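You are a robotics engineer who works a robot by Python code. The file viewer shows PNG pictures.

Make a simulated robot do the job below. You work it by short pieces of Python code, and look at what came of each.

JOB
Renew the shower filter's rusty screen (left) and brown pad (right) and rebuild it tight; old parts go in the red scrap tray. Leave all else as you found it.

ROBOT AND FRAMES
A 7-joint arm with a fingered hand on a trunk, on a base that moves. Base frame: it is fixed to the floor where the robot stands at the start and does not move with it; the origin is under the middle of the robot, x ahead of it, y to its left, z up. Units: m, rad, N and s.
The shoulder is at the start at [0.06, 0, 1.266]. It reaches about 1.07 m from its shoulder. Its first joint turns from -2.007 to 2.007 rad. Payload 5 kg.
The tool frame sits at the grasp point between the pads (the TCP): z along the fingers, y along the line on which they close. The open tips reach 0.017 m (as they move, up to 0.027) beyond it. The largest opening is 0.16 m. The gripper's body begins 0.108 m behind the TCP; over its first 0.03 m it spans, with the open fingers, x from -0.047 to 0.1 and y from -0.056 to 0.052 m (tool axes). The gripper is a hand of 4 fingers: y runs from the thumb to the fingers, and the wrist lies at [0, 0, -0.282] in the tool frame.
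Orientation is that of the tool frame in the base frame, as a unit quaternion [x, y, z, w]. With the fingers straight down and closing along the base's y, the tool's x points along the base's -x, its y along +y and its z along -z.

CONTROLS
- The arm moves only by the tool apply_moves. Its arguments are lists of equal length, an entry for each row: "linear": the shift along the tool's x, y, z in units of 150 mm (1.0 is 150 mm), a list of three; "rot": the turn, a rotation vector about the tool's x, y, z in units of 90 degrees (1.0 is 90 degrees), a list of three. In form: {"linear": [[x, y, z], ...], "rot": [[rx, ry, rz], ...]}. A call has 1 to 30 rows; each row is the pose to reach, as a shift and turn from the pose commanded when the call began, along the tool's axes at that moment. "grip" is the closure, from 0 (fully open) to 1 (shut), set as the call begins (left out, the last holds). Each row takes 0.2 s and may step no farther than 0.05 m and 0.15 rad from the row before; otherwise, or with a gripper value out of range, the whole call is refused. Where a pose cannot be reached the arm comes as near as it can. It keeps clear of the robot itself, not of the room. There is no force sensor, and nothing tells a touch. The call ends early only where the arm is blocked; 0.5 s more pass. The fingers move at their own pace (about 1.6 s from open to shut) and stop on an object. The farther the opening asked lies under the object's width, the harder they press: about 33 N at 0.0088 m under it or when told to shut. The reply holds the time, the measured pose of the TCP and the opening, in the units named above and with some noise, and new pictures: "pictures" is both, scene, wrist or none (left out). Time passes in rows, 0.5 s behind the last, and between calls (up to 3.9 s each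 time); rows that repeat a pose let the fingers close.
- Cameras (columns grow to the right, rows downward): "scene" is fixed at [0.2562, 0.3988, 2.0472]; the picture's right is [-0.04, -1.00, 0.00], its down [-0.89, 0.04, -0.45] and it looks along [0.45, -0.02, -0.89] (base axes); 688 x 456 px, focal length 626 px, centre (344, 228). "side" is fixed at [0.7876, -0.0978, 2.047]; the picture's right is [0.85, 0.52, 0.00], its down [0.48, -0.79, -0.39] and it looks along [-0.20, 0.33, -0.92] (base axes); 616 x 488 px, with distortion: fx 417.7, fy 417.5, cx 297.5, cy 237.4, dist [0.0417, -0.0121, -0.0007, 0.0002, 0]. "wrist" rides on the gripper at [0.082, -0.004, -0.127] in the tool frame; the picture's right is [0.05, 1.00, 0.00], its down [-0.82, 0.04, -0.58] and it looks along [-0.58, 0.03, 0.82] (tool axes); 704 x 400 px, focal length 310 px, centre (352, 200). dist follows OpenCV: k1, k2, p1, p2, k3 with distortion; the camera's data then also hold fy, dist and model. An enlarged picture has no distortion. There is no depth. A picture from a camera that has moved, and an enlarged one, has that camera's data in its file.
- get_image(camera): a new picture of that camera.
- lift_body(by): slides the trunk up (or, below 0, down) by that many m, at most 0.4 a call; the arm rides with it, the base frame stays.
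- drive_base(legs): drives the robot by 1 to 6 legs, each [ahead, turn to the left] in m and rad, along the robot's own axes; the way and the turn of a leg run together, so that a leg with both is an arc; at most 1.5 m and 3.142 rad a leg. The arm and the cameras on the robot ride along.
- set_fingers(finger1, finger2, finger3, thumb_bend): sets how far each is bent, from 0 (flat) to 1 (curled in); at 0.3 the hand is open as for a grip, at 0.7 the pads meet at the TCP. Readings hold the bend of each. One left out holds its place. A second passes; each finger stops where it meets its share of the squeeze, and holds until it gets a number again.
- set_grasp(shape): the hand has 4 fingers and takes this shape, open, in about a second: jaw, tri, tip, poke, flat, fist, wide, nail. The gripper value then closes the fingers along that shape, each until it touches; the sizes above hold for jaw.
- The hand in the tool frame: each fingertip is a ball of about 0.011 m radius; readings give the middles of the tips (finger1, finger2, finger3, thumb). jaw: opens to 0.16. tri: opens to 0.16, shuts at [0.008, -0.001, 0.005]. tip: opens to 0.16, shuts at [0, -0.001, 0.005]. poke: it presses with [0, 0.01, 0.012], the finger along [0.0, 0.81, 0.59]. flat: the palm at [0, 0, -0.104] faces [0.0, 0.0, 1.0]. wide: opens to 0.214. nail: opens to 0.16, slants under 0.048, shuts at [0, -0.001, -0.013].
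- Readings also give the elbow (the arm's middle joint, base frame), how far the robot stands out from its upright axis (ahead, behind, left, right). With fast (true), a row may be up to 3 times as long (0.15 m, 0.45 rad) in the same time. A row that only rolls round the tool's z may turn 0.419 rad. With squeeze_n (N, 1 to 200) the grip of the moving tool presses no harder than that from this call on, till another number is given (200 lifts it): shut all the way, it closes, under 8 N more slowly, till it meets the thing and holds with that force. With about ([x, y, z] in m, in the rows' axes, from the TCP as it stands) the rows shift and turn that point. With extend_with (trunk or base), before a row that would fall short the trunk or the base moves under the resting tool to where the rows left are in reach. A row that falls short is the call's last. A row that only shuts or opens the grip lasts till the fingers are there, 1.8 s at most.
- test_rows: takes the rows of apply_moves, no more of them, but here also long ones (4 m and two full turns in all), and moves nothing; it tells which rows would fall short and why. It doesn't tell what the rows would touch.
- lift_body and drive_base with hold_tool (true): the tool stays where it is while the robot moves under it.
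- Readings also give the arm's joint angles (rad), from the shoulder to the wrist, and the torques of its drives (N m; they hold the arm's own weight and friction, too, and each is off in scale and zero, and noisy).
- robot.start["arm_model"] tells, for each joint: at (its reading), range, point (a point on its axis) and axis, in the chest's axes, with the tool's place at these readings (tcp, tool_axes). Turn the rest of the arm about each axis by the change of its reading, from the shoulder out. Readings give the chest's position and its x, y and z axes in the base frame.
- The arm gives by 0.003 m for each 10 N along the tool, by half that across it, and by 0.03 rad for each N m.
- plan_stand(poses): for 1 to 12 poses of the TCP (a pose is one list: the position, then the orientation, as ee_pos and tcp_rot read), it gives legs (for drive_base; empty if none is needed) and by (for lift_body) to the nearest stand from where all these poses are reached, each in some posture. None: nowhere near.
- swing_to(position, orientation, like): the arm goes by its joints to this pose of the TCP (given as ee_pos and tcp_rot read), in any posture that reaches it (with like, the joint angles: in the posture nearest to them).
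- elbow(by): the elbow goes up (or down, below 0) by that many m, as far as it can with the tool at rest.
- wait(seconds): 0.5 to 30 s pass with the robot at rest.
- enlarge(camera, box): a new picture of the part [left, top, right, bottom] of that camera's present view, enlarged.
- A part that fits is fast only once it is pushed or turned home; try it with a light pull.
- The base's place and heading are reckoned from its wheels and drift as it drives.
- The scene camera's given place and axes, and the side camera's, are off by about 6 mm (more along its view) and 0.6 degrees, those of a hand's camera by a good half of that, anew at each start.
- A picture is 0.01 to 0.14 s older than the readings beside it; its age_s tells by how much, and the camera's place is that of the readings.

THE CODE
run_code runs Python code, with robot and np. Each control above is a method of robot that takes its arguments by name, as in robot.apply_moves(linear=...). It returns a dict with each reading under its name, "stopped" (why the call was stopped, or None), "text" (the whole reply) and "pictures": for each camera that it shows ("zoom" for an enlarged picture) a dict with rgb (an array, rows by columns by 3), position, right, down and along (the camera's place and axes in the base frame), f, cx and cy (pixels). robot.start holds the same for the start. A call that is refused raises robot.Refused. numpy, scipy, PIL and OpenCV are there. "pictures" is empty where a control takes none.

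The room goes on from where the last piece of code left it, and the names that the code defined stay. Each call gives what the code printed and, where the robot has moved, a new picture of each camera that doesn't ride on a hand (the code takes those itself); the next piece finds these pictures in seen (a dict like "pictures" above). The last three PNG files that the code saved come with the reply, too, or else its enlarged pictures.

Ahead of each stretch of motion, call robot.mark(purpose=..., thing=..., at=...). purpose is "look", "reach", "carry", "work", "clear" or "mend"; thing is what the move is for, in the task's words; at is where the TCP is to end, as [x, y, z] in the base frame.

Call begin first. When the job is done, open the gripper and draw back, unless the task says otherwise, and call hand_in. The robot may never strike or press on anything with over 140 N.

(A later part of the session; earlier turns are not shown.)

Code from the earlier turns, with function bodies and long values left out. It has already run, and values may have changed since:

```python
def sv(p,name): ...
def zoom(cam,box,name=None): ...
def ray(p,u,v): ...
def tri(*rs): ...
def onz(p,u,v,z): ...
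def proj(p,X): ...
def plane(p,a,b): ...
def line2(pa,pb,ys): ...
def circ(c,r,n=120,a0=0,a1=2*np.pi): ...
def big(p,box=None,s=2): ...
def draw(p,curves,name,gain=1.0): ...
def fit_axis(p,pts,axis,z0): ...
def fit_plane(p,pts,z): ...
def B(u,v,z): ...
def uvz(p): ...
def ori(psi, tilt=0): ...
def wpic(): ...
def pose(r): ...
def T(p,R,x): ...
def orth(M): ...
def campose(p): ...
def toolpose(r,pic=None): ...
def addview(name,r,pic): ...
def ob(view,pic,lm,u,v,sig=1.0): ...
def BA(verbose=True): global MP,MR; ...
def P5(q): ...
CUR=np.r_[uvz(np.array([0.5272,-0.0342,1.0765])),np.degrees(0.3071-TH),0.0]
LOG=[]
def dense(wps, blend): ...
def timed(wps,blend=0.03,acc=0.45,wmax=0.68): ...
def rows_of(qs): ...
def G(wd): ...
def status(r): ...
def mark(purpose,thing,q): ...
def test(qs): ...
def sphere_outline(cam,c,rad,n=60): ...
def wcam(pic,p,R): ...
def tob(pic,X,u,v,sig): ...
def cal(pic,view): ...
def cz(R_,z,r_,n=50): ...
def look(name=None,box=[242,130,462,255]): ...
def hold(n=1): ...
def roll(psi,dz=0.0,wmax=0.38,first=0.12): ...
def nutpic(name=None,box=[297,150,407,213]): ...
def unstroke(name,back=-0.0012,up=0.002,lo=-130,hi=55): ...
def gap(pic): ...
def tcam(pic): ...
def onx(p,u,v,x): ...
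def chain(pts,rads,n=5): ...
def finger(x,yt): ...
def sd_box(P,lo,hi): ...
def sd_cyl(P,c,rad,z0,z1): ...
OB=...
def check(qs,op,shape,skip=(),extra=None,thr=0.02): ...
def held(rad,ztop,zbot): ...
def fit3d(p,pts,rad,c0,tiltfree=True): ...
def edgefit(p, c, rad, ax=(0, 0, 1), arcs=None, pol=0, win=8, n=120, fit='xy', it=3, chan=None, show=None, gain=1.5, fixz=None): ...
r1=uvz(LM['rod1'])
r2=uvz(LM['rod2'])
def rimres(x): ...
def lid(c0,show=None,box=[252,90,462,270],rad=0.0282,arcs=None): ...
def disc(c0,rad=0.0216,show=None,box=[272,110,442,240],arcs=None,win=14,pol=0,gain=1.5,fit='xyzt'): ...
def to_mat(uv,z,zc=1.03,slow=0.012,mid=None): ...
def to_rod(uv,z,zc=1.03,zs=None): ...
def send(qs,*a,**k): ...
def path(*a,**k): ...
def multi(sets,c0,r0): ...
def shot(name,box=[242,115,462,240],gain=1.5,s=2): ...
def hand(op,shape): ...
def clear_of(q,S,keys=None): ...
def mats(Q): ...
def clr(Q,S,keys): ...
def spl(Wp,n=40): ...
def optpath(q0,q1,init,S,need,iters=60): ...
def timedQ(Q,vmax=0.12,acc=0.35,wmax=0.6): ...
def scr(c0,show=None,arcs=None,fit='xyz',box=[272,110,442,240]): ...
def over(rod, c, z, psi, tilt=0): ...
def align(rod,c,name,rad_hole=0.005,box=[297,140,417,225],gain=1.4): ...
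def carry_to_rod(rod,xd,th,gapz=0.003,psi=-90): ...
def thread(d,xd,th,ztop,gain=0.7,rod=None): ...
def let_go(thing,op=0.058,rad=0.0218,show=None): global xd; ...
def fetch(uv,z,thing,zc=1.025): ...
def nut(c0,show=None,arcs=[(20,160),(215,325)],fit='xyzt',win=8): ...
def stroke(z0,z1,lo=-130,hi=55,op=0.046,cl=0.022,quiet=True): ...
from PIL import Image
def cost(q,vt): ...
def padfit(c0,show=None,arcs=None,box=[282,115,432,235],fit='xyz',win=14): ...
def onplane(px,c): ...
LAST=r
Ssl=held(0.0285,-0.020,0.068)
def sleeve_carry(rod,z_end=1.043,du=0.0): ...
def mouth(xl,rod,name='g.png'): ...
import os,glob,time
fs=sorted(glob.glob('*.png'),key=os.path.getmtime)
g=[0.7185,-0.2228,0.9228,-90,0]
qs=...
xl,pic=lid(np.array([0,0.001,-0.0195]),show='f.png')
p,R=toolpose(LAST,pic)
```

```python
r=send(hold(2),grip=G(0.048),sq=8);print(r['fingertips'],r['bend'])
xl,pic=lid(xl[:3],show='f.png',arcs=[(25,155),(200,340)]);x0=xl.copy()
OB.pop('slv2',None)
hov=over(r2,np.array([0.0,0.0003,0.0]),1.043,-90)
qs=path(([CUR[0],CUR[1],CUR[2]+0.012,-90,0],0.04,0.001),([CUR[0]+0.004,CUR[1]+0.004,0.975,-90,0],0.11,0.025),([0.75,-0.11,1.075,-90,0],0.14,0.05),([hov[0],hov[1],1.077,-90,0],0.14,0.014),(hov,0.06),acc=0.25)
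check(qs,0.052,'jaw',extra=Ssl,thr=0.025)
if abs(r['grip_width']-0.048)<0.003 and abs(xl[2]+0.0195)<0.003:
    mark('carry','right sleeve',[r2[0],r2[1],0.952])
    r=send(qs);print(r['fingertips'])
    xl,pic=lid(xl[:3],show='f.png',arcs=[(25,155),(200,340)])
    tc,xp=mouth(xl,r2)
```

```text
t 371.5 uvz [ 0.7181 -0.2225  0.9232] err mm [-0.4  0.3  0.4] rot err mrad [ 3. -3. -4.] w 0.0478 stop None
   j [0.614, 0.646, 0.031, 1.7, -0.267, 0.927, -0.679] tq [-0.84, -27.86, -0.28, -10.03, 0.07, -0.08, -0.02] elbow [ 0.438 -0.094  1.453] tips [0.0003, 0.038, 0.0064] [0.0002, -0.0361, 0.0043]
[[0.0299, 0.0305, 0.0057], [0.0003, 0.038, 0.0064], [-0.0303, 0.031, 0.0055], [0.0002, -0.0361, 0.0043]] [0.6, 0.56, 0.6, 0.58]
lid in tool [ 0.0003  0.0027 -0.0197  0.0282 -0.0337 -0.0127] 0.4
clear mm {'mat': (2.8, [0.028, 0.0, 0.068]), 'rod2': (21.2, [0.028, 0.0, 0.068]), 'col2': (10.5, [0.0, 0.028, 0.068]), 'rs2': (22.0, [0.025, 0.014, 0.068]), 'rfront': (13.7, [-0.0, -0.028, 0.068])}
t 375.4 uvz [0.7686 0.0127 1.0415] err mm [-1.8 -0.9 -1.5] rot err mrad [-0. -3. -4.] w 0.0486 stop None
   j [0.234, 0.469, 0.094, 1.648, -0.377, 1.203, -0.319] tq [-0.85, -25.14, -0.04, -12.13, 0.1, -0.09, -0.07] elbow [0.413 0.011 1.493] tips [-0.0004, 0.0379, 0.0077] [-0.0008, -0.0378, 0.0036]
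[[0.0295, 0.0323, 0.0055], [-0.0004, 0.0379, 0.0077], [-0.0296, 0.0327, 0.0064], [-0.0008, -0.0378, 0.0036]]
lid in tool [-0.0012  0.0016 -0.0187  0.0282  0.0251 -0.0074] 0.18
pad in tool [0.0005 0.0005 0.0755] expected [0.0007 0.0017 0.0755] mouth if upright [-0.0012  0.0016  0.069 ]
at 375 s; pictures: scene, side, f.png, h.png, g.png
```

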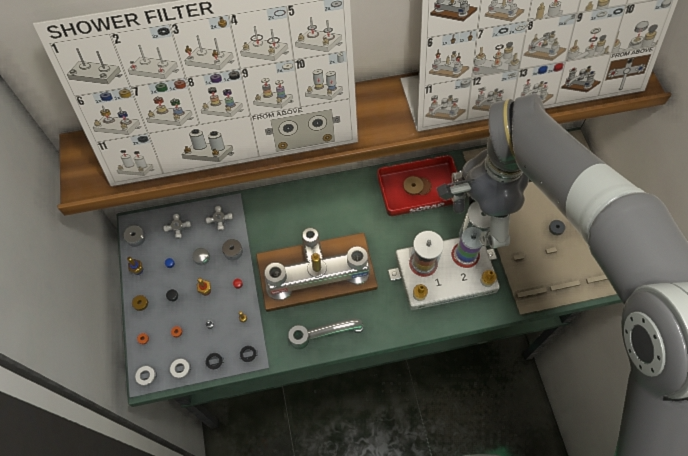

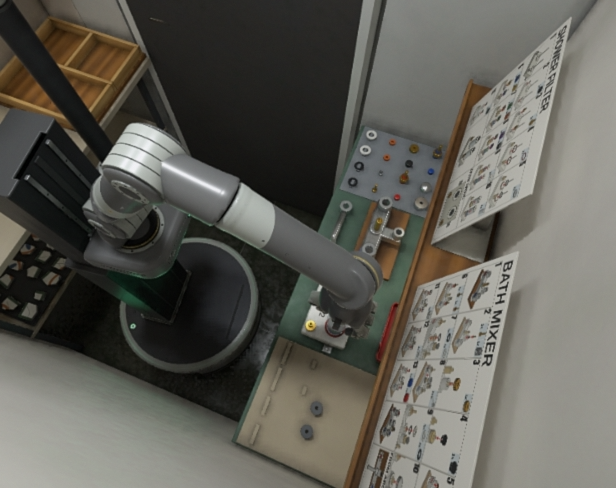

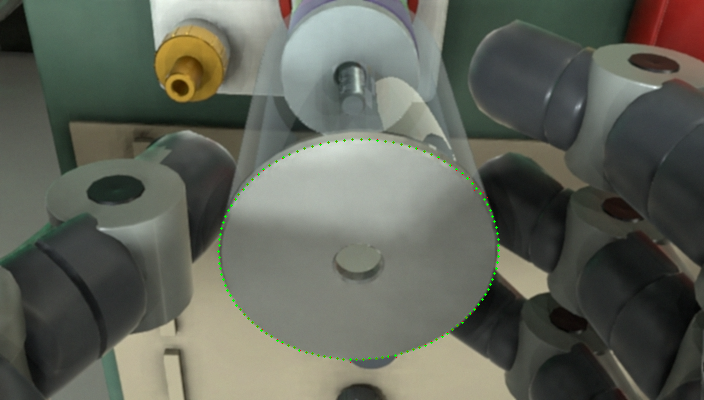

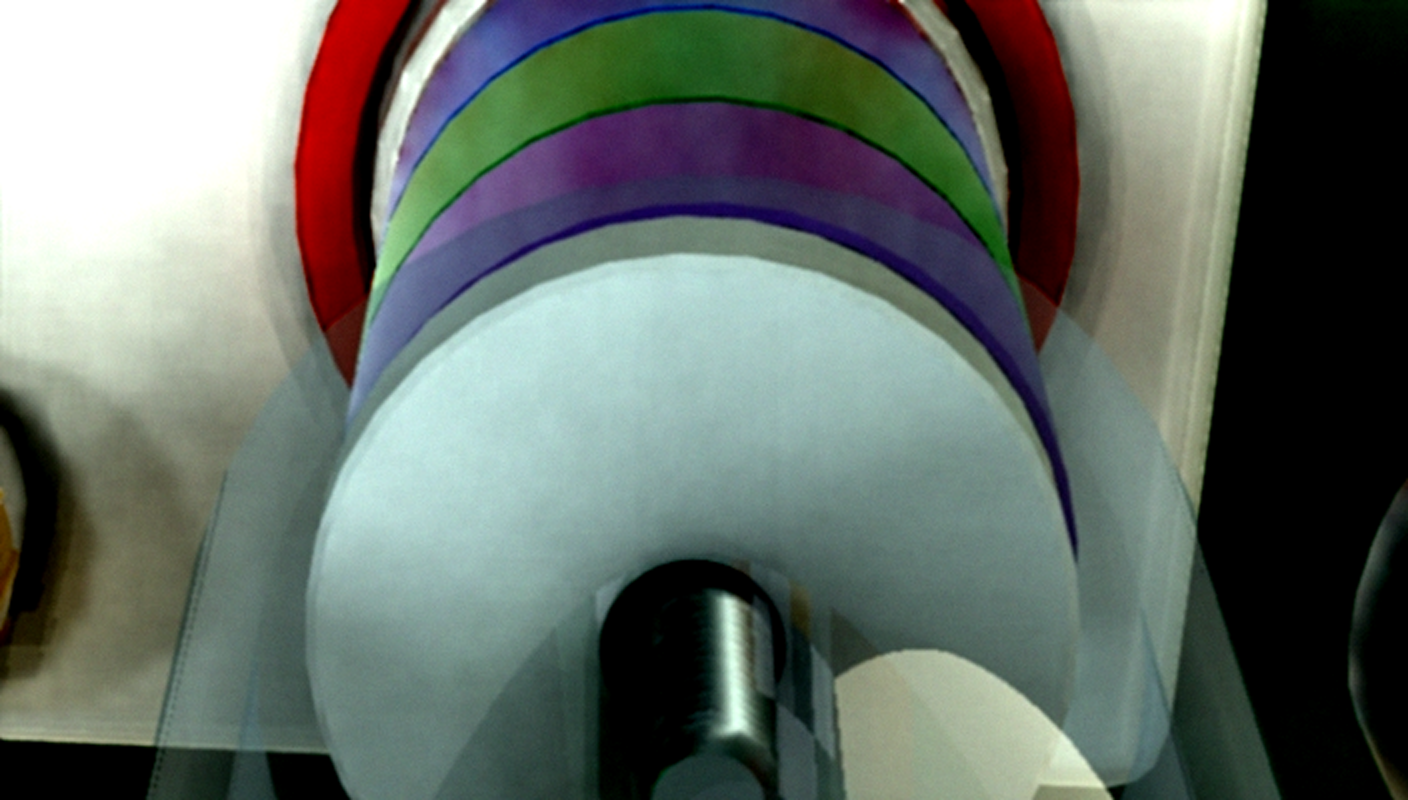

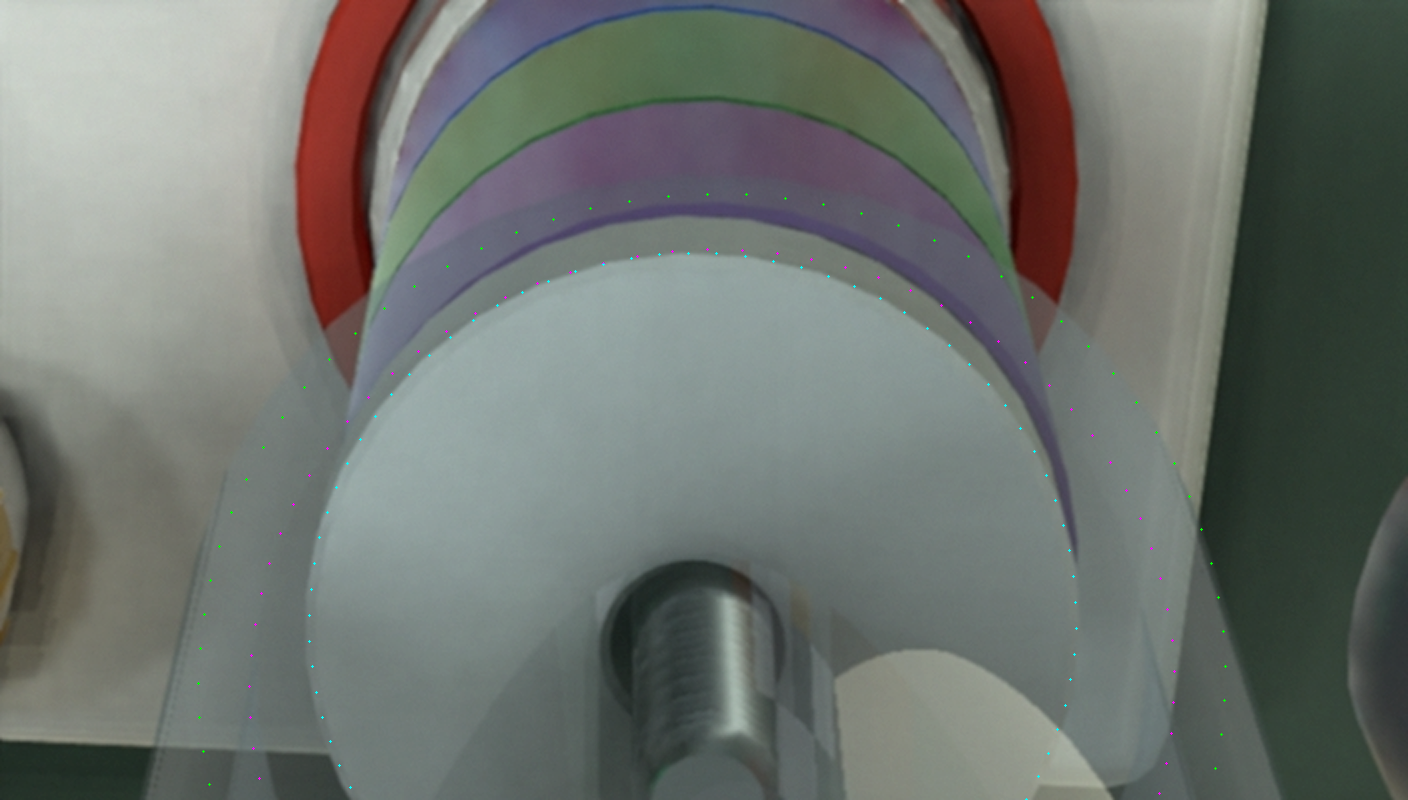

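```python
u0,v0=CUR[0]-0.0007,CUR[1]+0.0003
qs=path(([u0,v0,1.0395,-90,0],0.02,0.001),([u0,v0,1.022,-90,0],0.035,0.001),([u0-0.0003,v0+0.0003,0.985,-90,0],0.06,0.001),([u0-0.0004,v0+0.0004,0.9765,-90,0],0.035))
check(qs,0.052,'jaw');r=send(qs);print(r['fingertips'])
xl,pic=lid(xl[:3],show='f.png',arcs=[(25,155),(200,340)])
d,tc=align(r2,xl,'g.png',box=[307,170,407,235],gain=1.2)
```

```text
clear mm {'col2': (2.5, [0.0, 0.037, 0.006])}
t 377.4 uvz [0.7696 0.0141 0.9746] err mm [ 0.3 -0.3 -1.9] rot err mrad [-0. -3. -4.] w 0.0486 stop None
   j [0.229, 0.553, 0.089, 1.703, -0.333, 1.035, -0.255] tq [-0.99, -27.25, 0.23, -10.65, 0.08, -0.07, 0.05] elbow [0.439 0.011 1.474] tips [-0.0004, 0.0379, 0.0077] [-0.0008, -0.0378, 0.0036]
[[0.0295, 0.0323, 0.0055], [-0.0004, 0.0379, 0.0077], [-0.0296, 0.0327, 0.0064], [-0.0008, -0.0378, 0.0036]]
lid in tool [-0.0005  0.0017 -0.0184  0.0282 -0.0118 -0.0058] 0.29
rod top in tool [-0.0006  0.0015 -0.0129] part top minus rod top, uvz mm [0.1 0.2 5.5]
at 377 s; pictures: scene, side, f.png, g.png
```

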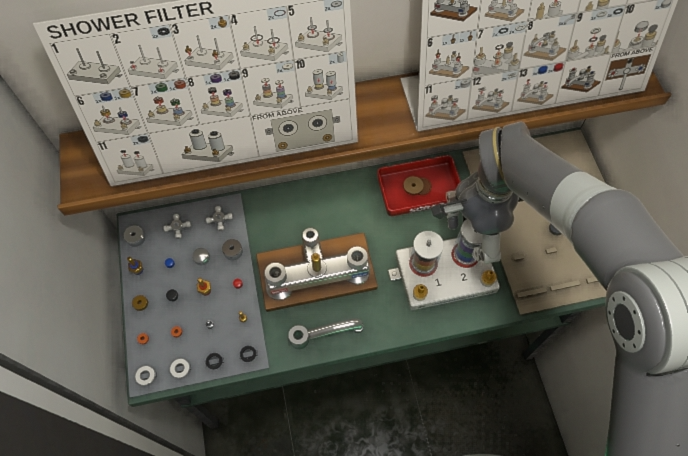

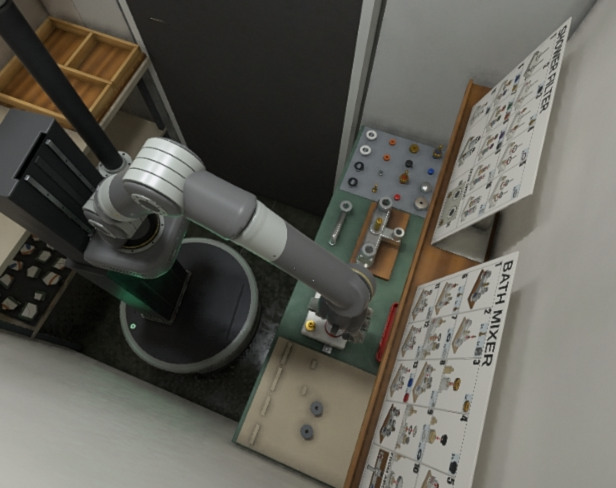

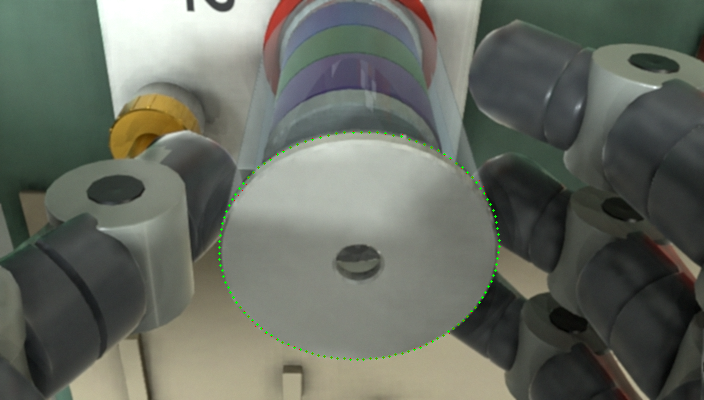

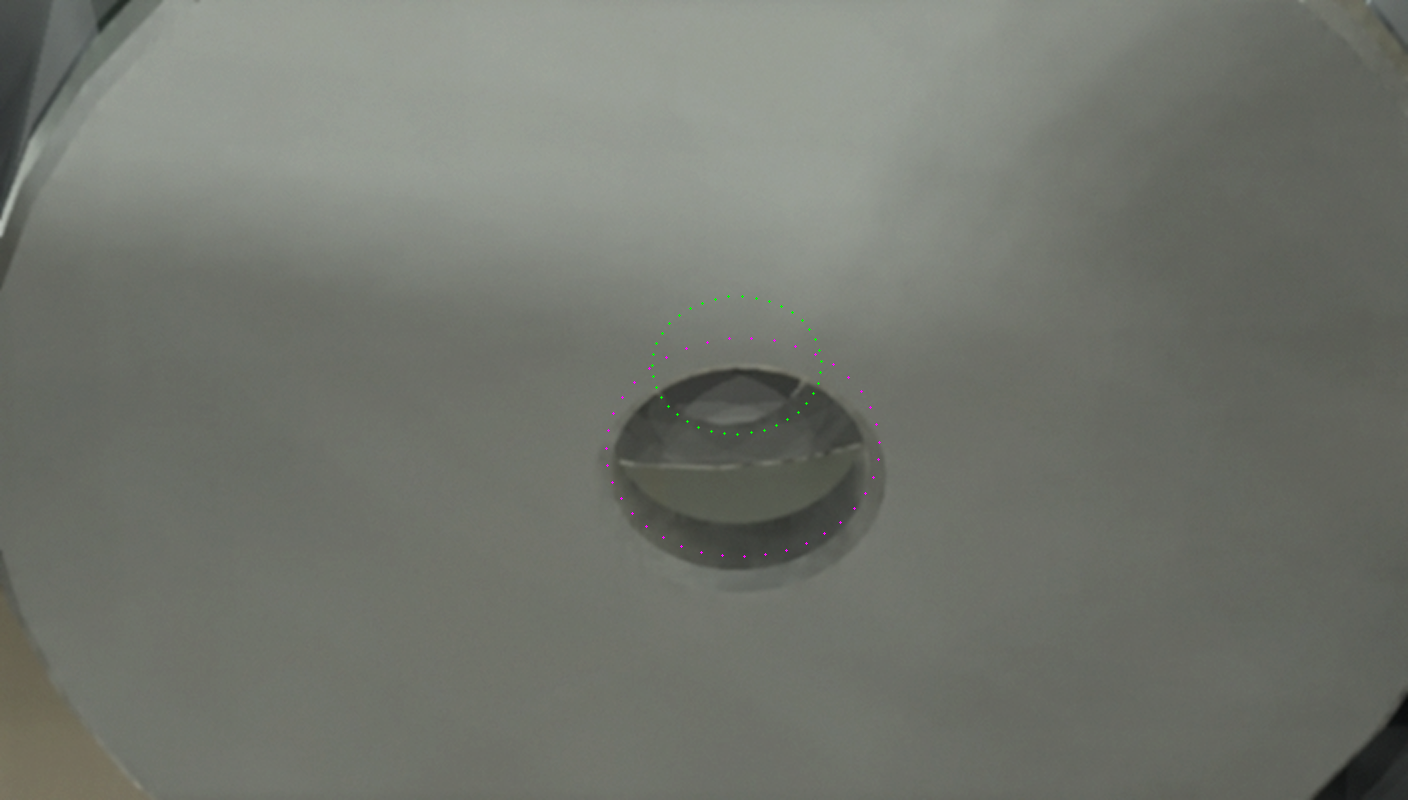

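```python
u0,v0=CUR[0],CUR[1]+0.0009
qs=path(([u0,v0,0.9755,-90,0],0.012,0.0003),([u0,v0,0.968,-90,0],0.02,0.001),([u0,v0-0.0003,0.9515,-90,0],0.028));check(qs,0.052,'jaw')
r=send(qs);print(r['fingertips'])
xl,pic=lid(xl[:3]+[-0.001,0,0],show='f.png',arcs=[(25,155),(200,340)]);p,R=toolpose(LAST,pic);print(uvz(T(p,R,xl[:3])))
```

```text
clear mm {'col2': (1.8, [0.0, 0.037, 0.006])}
t 379.0 uvz [0.7689 0.0156 0.9518] err mm [-0.4  0.6  0.3] rot err mrad [ 1. -4. -4.] w 0.0492 stop None
   j [0.244, 0.585, 0.112, 1.719, -0.34, 0.979, -0.22] tq [-0.06, -24.3, 0.02, -9.09, -0.01, -0.11, -0.08] elbow [0.45  0.005 1.465] tips [0.0003, 0.0375, 0.0058] [-0.0008, -0.0378, 0.0036]
[[0.0295, 0.0323, 0.0055], [0.0003, 0.0375, 0.0058], [-0.0296, 0.0327, 0.0064], [-0.0008, -0.0378, 0.0036]]
lid in tool [ 0.0002  0.0012 -0.0198  0.0282 -0.0337 -0.0018] 0.27
[0.7696 0.0158 0.9716]
at 379 s; pictures: scene, side, f.png
```

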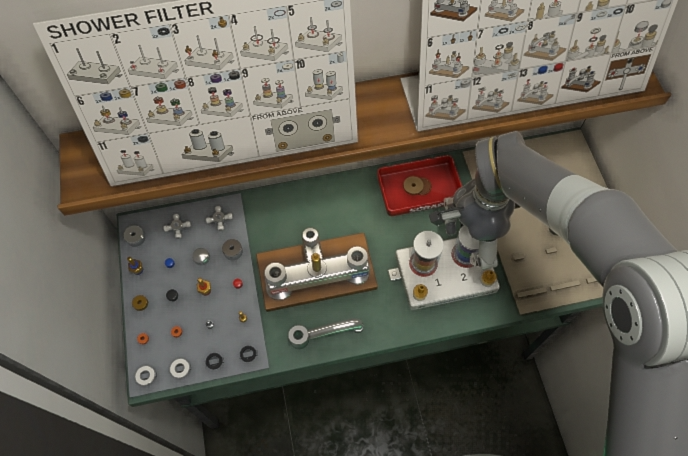

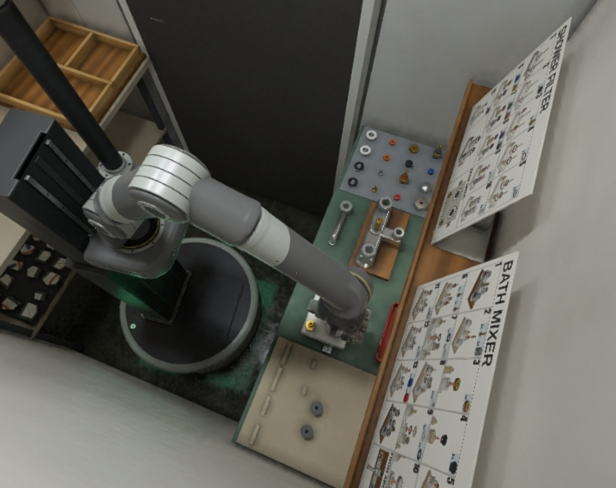

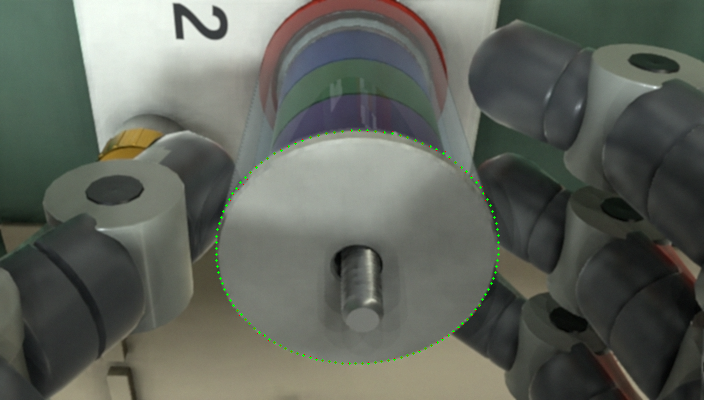

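```python
mark('clear','right sleeve',[CUR[0],CUR[1],1.02])
r=send(hold(2),grip=G(0.074))
xl,pic=lid(xl[:3],show='f.png',arcs=[(25,155),(200,340)]);p,R=toolpose(LAST,pic);print(uvz(T(p,R,xl[:3])))
zoom('wrist',[302,75,412,140],'s.png')
OB['col2']=('c',r2,0.0285,0.88,0.972)
for q,r_ in LOG:
    if (r_['time_s']<100 and r_['time_s']>5) or (255<r_['time_s']<312):
        if q[2]>0.985 or q[2]<0.88: print(r_['time_s'],np.round(q,4).tolist(),r_['shape'],r_['grip_width'],'tq7',r_['joint torques'][6],'act',np.round(uvz(np.array(r_['ee_pos'])),4))
```

```text
t 380.3 uvz [0.7696 0.0152 0.9507] err mm [ 0.3  0.2 -0.8] rot err mrad [-0. -3. -4.] w 0.0731 stop None
   j [0.246, 0.588, 0.112, 1.719, -0.34, 0.977, -0.218] tq [-0.47, -26.82, 0.43, -10.99, 0.04, -0.03, -0.05] elbow [0.448 0.004 1.467] tips [-0.0002, 0.0471, 0.0083] [0.0006, -0.0501, 0.0037]
lid in tool [ 0.      0.0012 -0.0212  0.0282 -0.0397  0.0011] 0.3
[0.7701 0.0157 0.9717]
9.9 [0.768, 0.103, 1.035, -130.0, 0.0] tip 0.0488 tq7 0.0 act [0.7686 0.1014 1.0345]
11.2 [0.7697, 0.1033, 0.989, -130.0, 0.0] tip 0.0488 tq7 0.01 act [0.7697 0.1046 0.9869]
12.7 [0.7697, 0.1033, 0.989, -130.0, 0.0] tip 0.0324 tq7 -0.14 act [0.7708 0.1013 0.9886]
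15.5 [0.7697, 0.1033, 0.989, 55.0, 0.0] tip 0.0328 tq7 -0.07 act [0.7702 0.1042 0.9886]
18.9 [0.7697, 0.1033, 0.99, -130.0, 0.0] tip 0.047 tq7 -0.06 act [0.7693 0.1024 0.9882]
22.3 [0.7697, 0.1033, 0.992, 55.0, 0.0] tip 0.0331 tq7 -0.09 act [0.7705 0.1046 0.9891]
25.7 [0.7697, 0.1033, 0.9908, -130.0, 0.0] tip 0.0474 tq7 -0.03 act [0.7706 0.1026 0.9906]
33.4 [0.7697, 0.1033, 0.9928, 55.0, 0.0] tip 0.0275 tq7 -0.09 act [0.7716 0.1047 0.9906]
34.0 [0.7697, 0.1033, 0.9968, 55.0, 0.0] tip 0.0275 tq7 -0.12 act [0.7711 0.1047 0.9918]
37.7 [0.7697, 0.1033, 0.9915, -130.0, 0.0] tip 0.0466 tq7 -0.02 act [0.7687 0.1037 0.9912]
41.2 [0.7697, 0.1033, 0.995, 55.0, 0.0] tip 0.029 tq7 -0.08 act [0.7704 0.1041 0.9911]
44.9 [0.7697, 0.1033, 0.9922, -130.0, 0.0] tip 0.0463 tq7 -0.07 act [0.7706 0.1032 0.9917]
48.4 [0.7697, 0.1033, 0.9957, 55.0, 0.0] tip 0.0286 tq7 -0.11 act [0.7705 0.1052 0.9914]
52.0 [0.7697, 0.1033, 0.9929, -130.0, 0.0] tip 0.0468 tq7 -0.12 act [0.7711 0.1038 0.9915]
55.3 [0.7697, 0.1033, 0.9964, 55.0, 0.0] tip 0.0292 tq7 -0.07 act [0.7705 0.1032 0.9925]
59.0 [0.7697, 0.1033, 0.9937, -130.0, 0.0] tip 0.0462 tq7 -0.11 act [0.7687 0.1034 0.9915]
62.2 [0.7697, 0.1033, 0.9972, 55.0, 0.0] tip 0.0266 tq7 -0.12 act [0.7704 0.1051 0.994 ]
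65.8 [0.7697, 0.1033, 0.9944, -130.0, 0.0] tip 0.0445 tq7 -0.09 act [0.7698 0.1027 0.9933]
69.2 [0.7697, 0.1033, 0.9979, 55.0, 0.0] tip 0.0267 tq7 -0.01 act [0.7708 0.1033 0.9965]
75.4 [0.795, -0.26, 0.8705, -105.0, 0.0] tip 0.0271 tq7 -0.02 act [ 0.795  -0.2608  0.8722]
76.9 [0.795, -0.26, 0.8705, -105.0, 0.0] tip 0.0488 tq7 -0.01 act [ 0.7954 -0.2585  0.8722]
80.2 [0.77, 0.1036, 1.035, -90.0, 0.0] tip 0.0457 tq7 -0.1 act [0.769  0.1044 1.0338]
95.1 [0.77, 0.104, 1.002, -90.0, 0.0] jaw 0.0347 tq7 -0.01 act [0.77   0.1032 1.0011]
96.7 [0.7725, 0.1018, 1.037, -90.0, 0.0] jaw 0.0338 tq7 -0.06 act [0.7718 0.1014 1.0375]
255.5 [0.7702, 0.0131, 0.9918, -130.0, 0.0] jaw 0.0458 tq7 -0.07 act [0.771  0.0137 0.9922]
258.8 [0.7702, 0.0131, 0.9927, 55.0, 0.0] jaw 0.0238 tq7 -0.04 act [0.77   0.0123 0.9921]
262.7 [0.7702, 0.0131, 0.992, -130.0, 0.0] jaw 0.0455 tq7 -0.01 act [0.7688 0.0127 0.9902]
266.8 [0.7702, 0.0131, 0.9929, 55.0, 0.0] jaw 0.0234 tq7 -0.05 act [0.7704 0.0134 0.992 ]
270.1 [0.7702, 0.0131, 0.9923, -130.0, 0.0] jaw 0.0465 tq7 -0.03 act [0.7701 0.0132 0.9915]
273.4 [0.7702, 0.0131, 0.9932, 55.0, 0.0] jaw 0.0242 tq7 -0.06 act [0.7709 0.013  0.9928]
277.1 [0.7702, 0.0131, 0.9929, -130.0, 0.0] jaw 0.047 tq7 0.04 act [0.7701 0.0136 0.9923]
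280.6 [0.7702, 0.0131, 0.9938, 55.0, 0.0] jaw 0.023 tq7 -0.05 act [0.7713 0.0133 0.9938]
284.2 [0.7702, 0.0131, 0.9936, -130.0, 0.0] jaw 0.0467 tq7 -0.03 act [0.7705 0.0137 0.9926]
287.5 [0.7702, 0.0131, 0.9945, 55.0, 0.0] jaw 0.0238 tq7 -0.07 act [0.7715 0.0125 0.9938]
291.2 [0.7702, 0.0131, 0.9943, -130.0, 0.0] jaw 0.046 tq7 -0.11 act [0.7688 0.014  0.9928]
294.5 [0.7702, 0.0131, 0.9952, 55.0, 0.0] jaw 0.024 tq7 -0.04 act [0.7716 0.0124 0.9953]
298.1 [0.7702, 0.0131, 0.9952, -130.0, 0.0] jaw 0.0447 tq7 -0.05 act [0.7693 0.0137 0.9938]
301.4 [0.7702, 0.0131, 0.999, 55.0, 0.0] jaw 0.0244 tq7 0.01 act [0.7707 0.0132 0.9977]
306.7 [0.794, -0.197, 0.8735, -90.0, 0.0] jaw 0.0234 tq7 -0.02 act [ 0.7938 -0.1972  0.8722]
308.2 [0.794, -0.197, 0.8735, -90.0, 0.0] jaw 0.0492 tq7 -0.03 act [ 0.7944 -0.1981  0.8722]
at 380 s; pictures: scene, side, f.png, s.png
```

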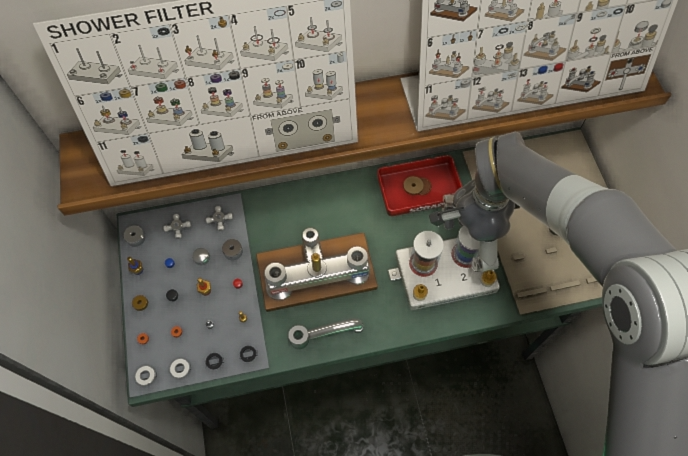

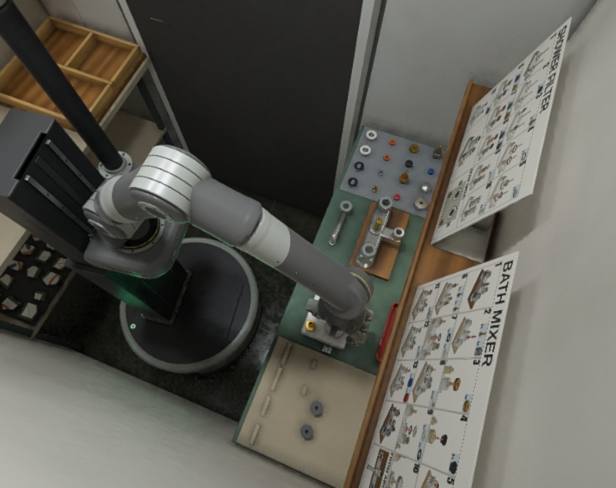

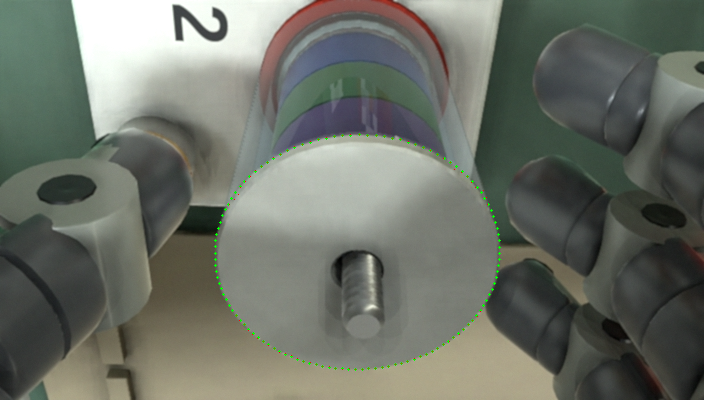

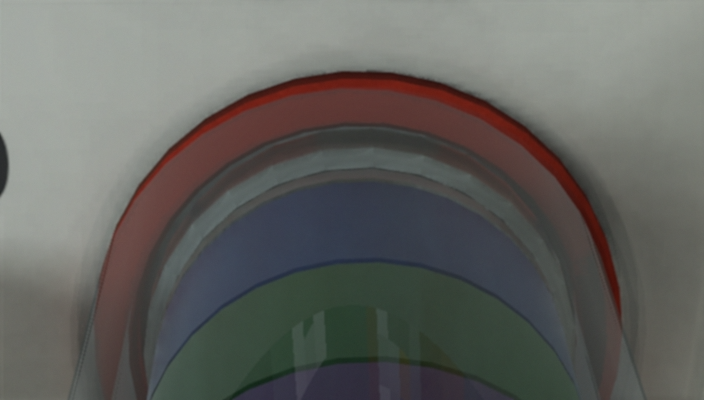

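```python
g=[0.7922,-0.258,0.900,-90,0]
qs=path(([CUR[0],CUR[1],1.02,-90,0],0.13,0.022),([0.775,-0.075,1.018,-90,0],0.2,0.04),([0.788,-0.245,0.955,-90,0],0.2,0.04),(g,0.12))
check(qs,0.074,'jaw',thr=0.025)
mark('reach','left nut',[g[0],g[1],0.874])
r=send(qs)
pic=zoom('wrist',[292,100,422,190]);tc=tcam(pic);p,R=toolpose(LAST,pic)
c0=R.inv().apply(B(0.793,-0.2583,0.870)-p)
xn,e=edgefit(tc,c0,0.0157,fit='xyz',win=16,arcs=[(170,359),(0,10)]);xn,e=edgefit(tc,xn[:3],0.0157,fit='xyz',win=5,show='f.png',gain=2);print(xn,e,uvz(T(p,R,xn[:3])),uvz(p))
sv(wpic(),'w.png');zoom('scene',[390,215,510,315],'s.png')
```

```text
clear mm {'shelf': (24.4, [0.0, 0.0, -0.282]), 'col2': (7.1, [0.0, 0.048, 0.008]), 'out2': (23.3, [0.0, -0.049, 0.004])}
t 383.4 uvz [ 0.7904 -0.2579  0.8988] err mm [-1.8  0.1 -1.2] rot err mrad [ 3. -3. -4.] w 0.073 stop None
   j [0.614, 0.859, 0.042, 1.368, -0.325, 1.07, -0.716] tq [-0.27, -31.91, 0.2, -10.85, 0.13, -0.04, -0.03] elbow [ 0.487 -0.117  1.388] tips [-0.0002, 0.0471, 0.0083] [0.0006, -0.0501, 0.0037]
[0.0011 0.0009 0.0254 0.0157 0.     0.    ] 1.0844622864012483 [ 0.7915 -0.2566  0.8726] [ 0.7906 -0.2578  0.898 ]
at 383 s; pictures: scene, side, f.png, w.png, s.png
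```

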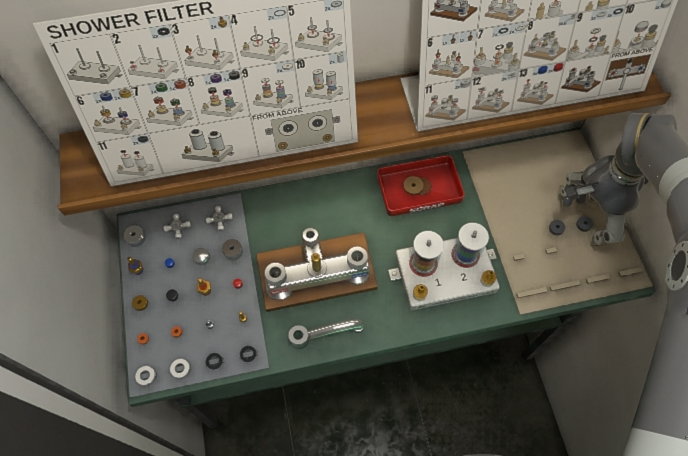

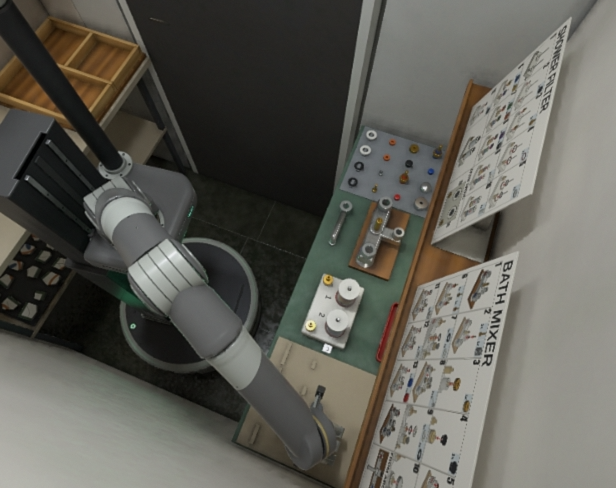

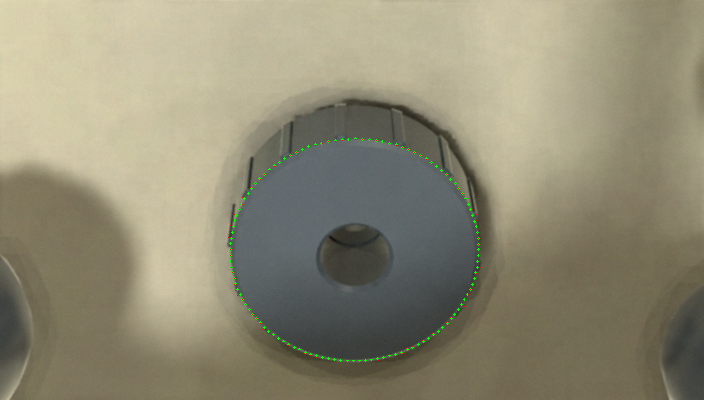

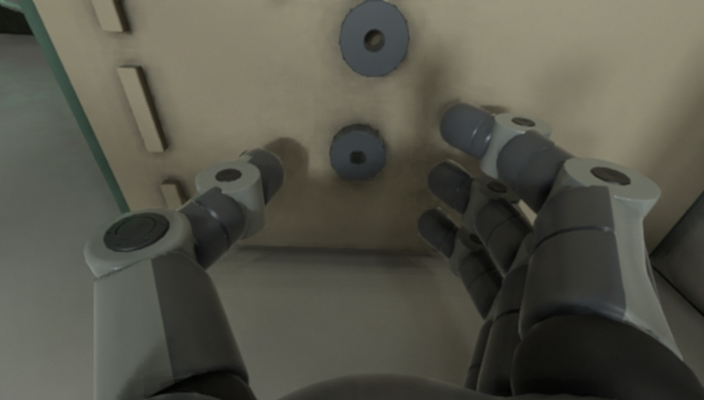

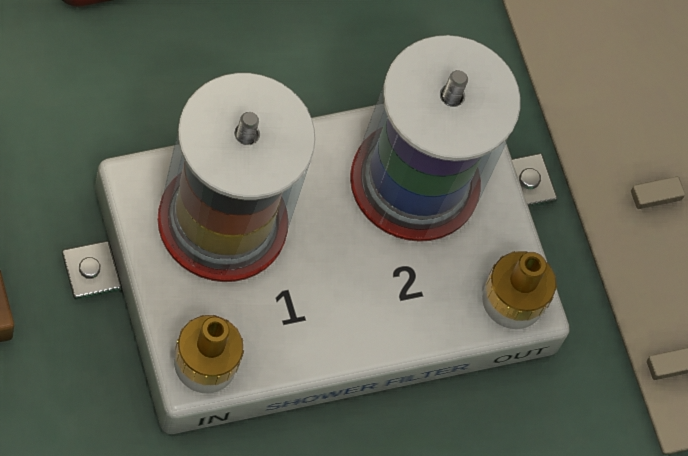

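```python
g=np.array([0.7912,-0.2578,0.8740,-90,0])
qs=path((g+[0,0,0.008,0,0],0.04,0.001),(g,0.022),acc=0.25);print(len(qs))
r=send(qs,grip=G(0.046),sq=200)
xn,pic=nut(np.array([0,0.001,0.002]),show='f.png');print(r['fingertips'])
```

```text
5
t 384.8 uvz [ 0.7912 -0.257   0.8725] err mm [ 0.   0.8 -1.5] rot err mrad [-0. -3. -4.] w 0.0447 stop None
   j [0.614, 0.894, 0.042, 1.375, -0.311, 1.019, -0.698] tq [-0.62, -32.38, 0.03, -10.42, 0.1, -0.06, -0.01] elbow [ 0.492 -0.119  1.374] tips [-0.0002, 0.0333, 0.0054] [0.0009, -0.0353, 0.004]
nut in tool [ 0.0007  0.0016  0.0005  0.0157  0.0171 -0.0044] 0.26
[[0.0297, 0.034, 0.0073], [-0.0002, 0.0333, 0.0054], [-0.0302, 0.0328, 0.0061], [0.0009, -0.0353, 0.004]]
at 385 s; pictures: scene, side, f.png
```

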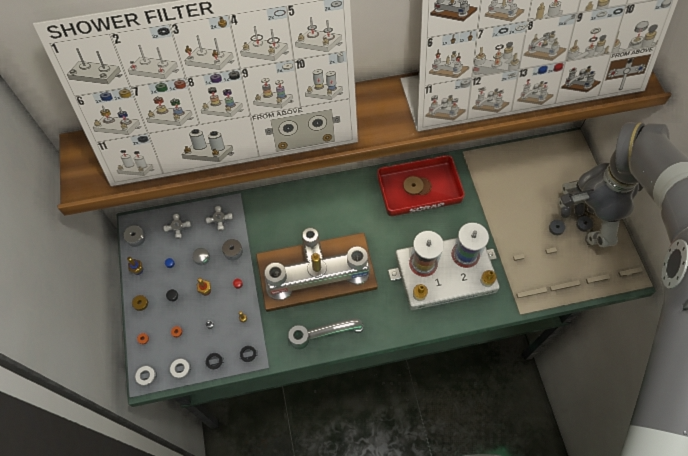

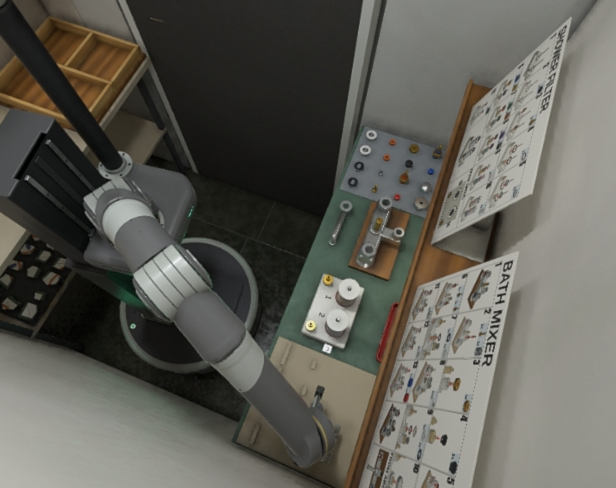

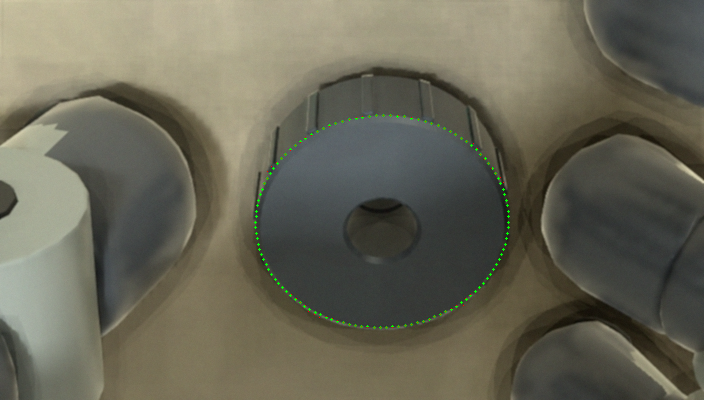

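```python
r=send(hold(2),grip=G(0.022),sq=200);print(r['fingertips'],r['bend'])
xn,pic=nut(xn[:3],show='f.png')
OB.pop('nut1',None)
Snut=held(0.016,0.0005,0.0165)
hov=over(r1,np.array([xn[0],xn[1],0]),1.030,55);print(hov)
Q=spl([CUR,[0.7905,-0.257,0.905,-88,0],[0.785,-0.235,0.965,-70,0],[0.777,-0.15,1.02,-35,0],[0.772,-0.04,1.036,5,0],[0.7705,0.06,1.036,38,0],hov],100)
qs=timedQ(Q,vmax=0.16,acc=0.35,wmax=0.68);print(len(qs),np.round(qs,3));check(qs,0.03,'jaw',extra=Snut,thr=0.025);test(qs)
```

```text
t 386.1 uvz [ 0.7926 -0.2577  0.8754] err mm [1.4 0.1 1.4] rot err mrad [ 2. -6. -4.] w 0.0221 stop None
   j [0.616, 0.892, 0.042, 1.375, -0.311, 1.018, -0.698] tq [-0.32, -30.49, -0.27, -9.49, 0.02, 0.27, 0.0] elbow [ 0.493 -0.118  1.378] tips [0.0007, 0.0318, 0.0068] [-0.0001, -0.0176, 0.0023]
[[0.03, 0.0124, 0.0028], [0.0007, 0.0318, 0.0068], [-0.0292, 0.0131, 0.0038], [-0.0001, -0.0176, 0.0023]] [0.7, 0.6, 0.7, 0.65]
nut in tool [-0.0013  0.0031  0.0033  0.0157 -0.0323 -0.0485] 1.71
[np.float64(0.772254054983755), np.float64(0.10089663038530232), np.float64(1.03), 55, 0]
22 [[  0.791  -0.258   0.881 -90.259   0.   ]
 [  0.791  -0.257   0.901 -88.663   0.   ]
 [  0.789  -0.253   0.931 -81.908   0.   ]
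 [  0.786  -0.242   0.954 -74.233   0.   ]
 [  0.784  -0.228   0.973 -66.559   0.   ]
 [  0.782  -0.211   0.988 -58.884   0.   ]
 [  0.78   -0.192   1.001 -51.21    0.   ]
 [  0.779  -0.172   1.011 -43.535   0.   ]
 [  0.777  -0.152   1.019 -35.861   0.   ]
 [  0.776  -0.132   1.025 -28.187   0.   ]
 [  0.775  -0.111   1.03  -20.512   0.   ]
 [  0.774  -0.091   1.033 -12.838   0.   ]
 [  0.773  -0.069   1.035  -5.163   0.   ]
 [  0.772  -0.047   1.036   2.511   0.   ]
 [  0.772  -0.025   1.036  10.186   0.   ]
 [  0.771  -0.001   1.037  17.86    0.   ]
 [  0.771   0.022   1.037  25.534   0.   ]
 [  0.77    0.046   1.037  33.209   0.   ]
 [  0.771   0.068   1.035  40.883   0.   ]
 [  0.771   0.087   1.033  48.38    0.   ]
 [  0.772   0.098   1.031  53.342   0.   ]
 [  0.772   0.101   1.03   55.      0.   ]]
clear mm {'shelf': (23.7, [0.0, 0.0, -0.282]), 'mat': (5.0, [0.0, 0.026, 0.006]), 'nutm2': (12.3, [0.03, 0.026, 0.006])}
every row is in reach
fingertips at the last pose, as now bent (base frame): [[0.719, 0.211, 1.026], [0.715, 0.245, 1.022], [0.744, 0.265, 1.026], [0.76, 0.225, 1.027]]
at 386 s; pictures: scene, side, f.png
```

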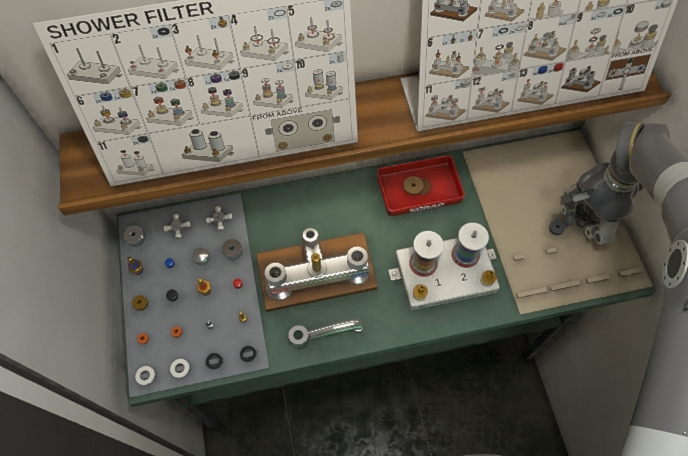

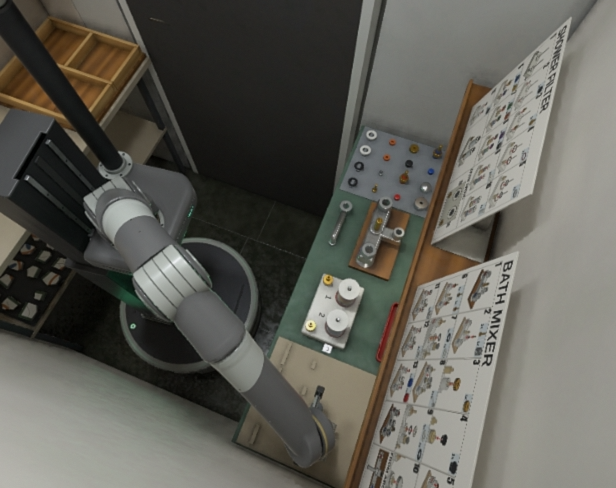

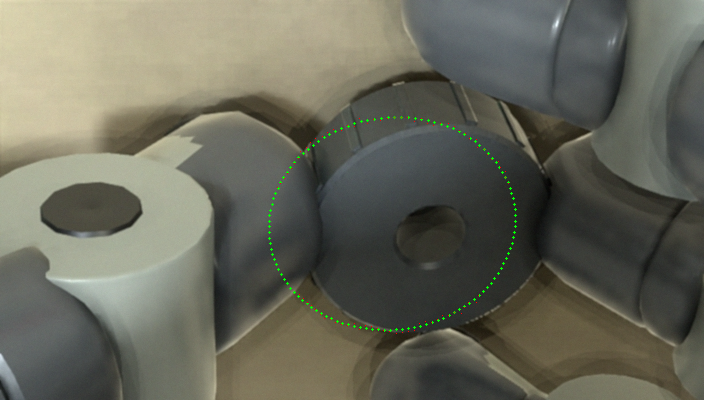

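```python
pic=zoom('wrist',[312,125,432,215]);tc=tcam(pic);Image.fromarray(np.clip(big(pic)['rgb']*2.2,0,255).astype(np.uint8)).save('z.png')
for ty in (-0.3,-0.15):
    x,e=edgefit(tc,np.array([0,0.0085,0.002]),0.0157,ax=(0,ty,1),fit='xyzt',win=14,arcs=[(35,150),(215,330)]);ax=np.array([x[4],ty+x[5],1]);
    x,e=edgefit(tc,x[:3],0.0157,ax=ax,fit='xyzt',win=5,arcs=[(35,150),(215,330)],show='f.png',gain=2.2);print(x,e,ax+[x[4],x[5],0])
```

```text
[ 0.0008  0.0081 -0.0004  0.0157  0.038   0.0498] 1.1605981947625597 [ 0.0256 -0.162   1.    ]
[-0.0005  0.008   0.0013  0.0157 -0.0258  0.0021] 0.7257467559599204 [ 0.0164 -0.1409  1.    ]
at 386 s; pictures: z.png, f.png
```

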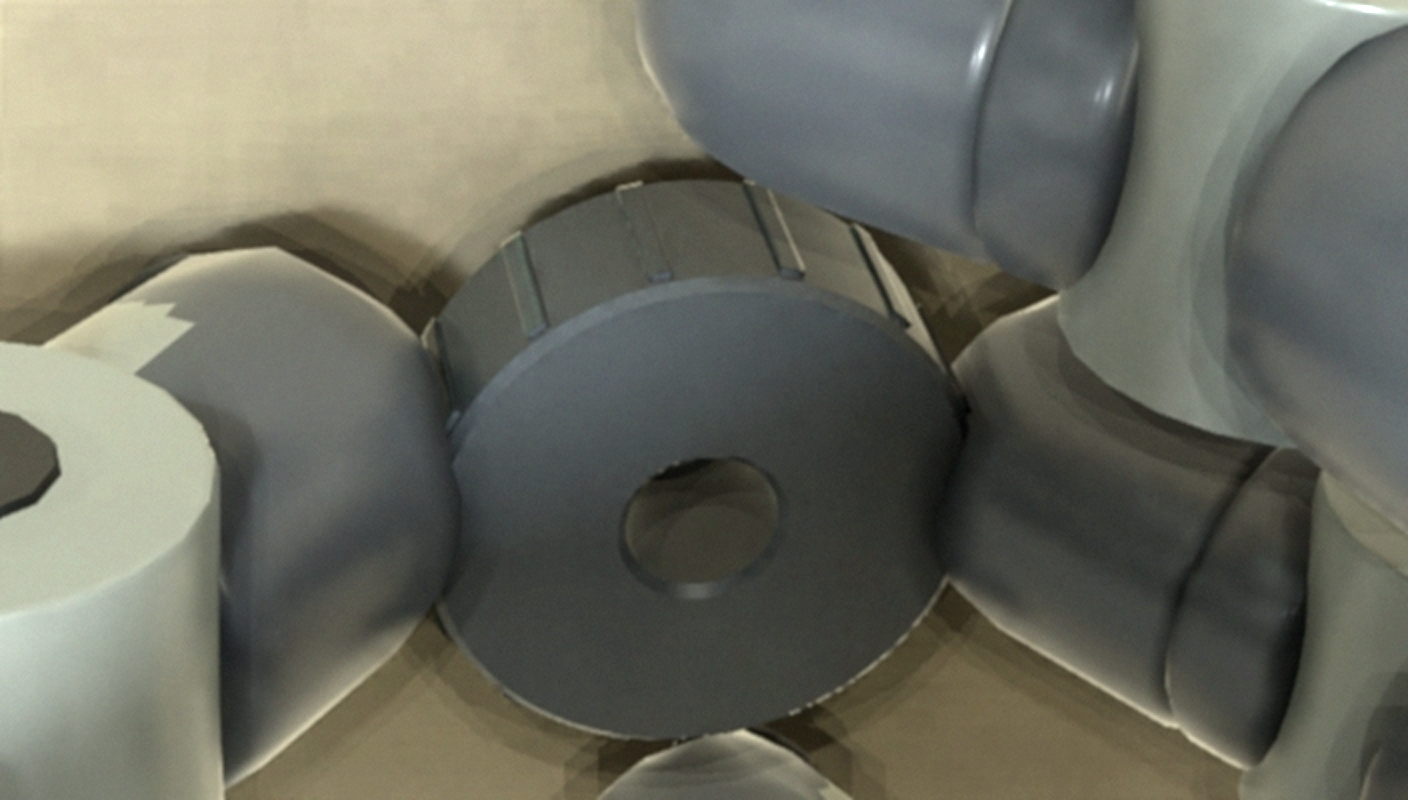

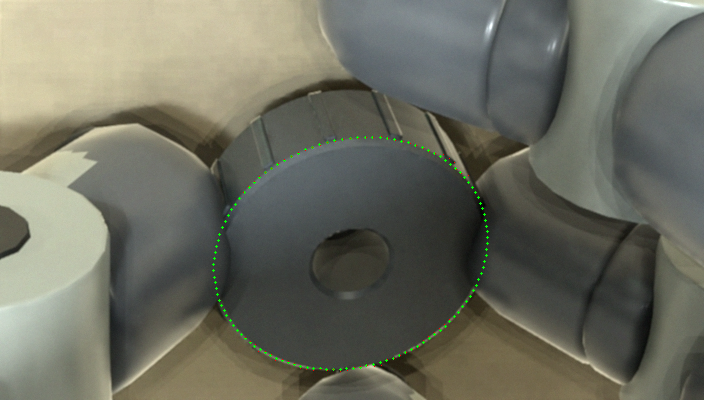

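```python
mark('mend','left nut',CUR)
r=send(hold(2),grip=G(0.052));print(r['fingertips'],r['bend'])
xn,pic=nut(np.array([0,0.006,0.0005]),show='f.png',win=16);p,R=toolpose(LAST,pic);print(uvz(T(p,R,xn[:3])))
```

```text
t 387.8 uvz [ 0.7908 -0.2567  0.8724] err mm [-0.4  1.1 -1.6] rot err mrad [ 1. -2. -6.] w 0.0522 stop None
   j [0.614, 0.894, 0.042, 1.375, -0.311, 1.019, -0.698] tq [-0.64, -32.11, -0.09, -10.56, 0.01, 0.05, 0.0] elbow [ 0.494 -0.121  1.374] tips [0.0003, 0.0379, 0.0065] [-0.0006, -0.0383, 0.0037]
[[0.0294, 0.0359, 0.0063], [0.0003, 0.0379, 0.0065], [-0.0303, 0.0362, 0.0059], [-0.0006, -0.0383, 0.0037]] [0.57, 0.56, 0.57, 0.57]
nut in tool [ 0.0012  0.0038 -0.0003  0.0157  0.0235 -0.0067] 0.47
[ 0.794  -0.2557  0.8735]
at 388 s; pictures: scene, side, f.png
```

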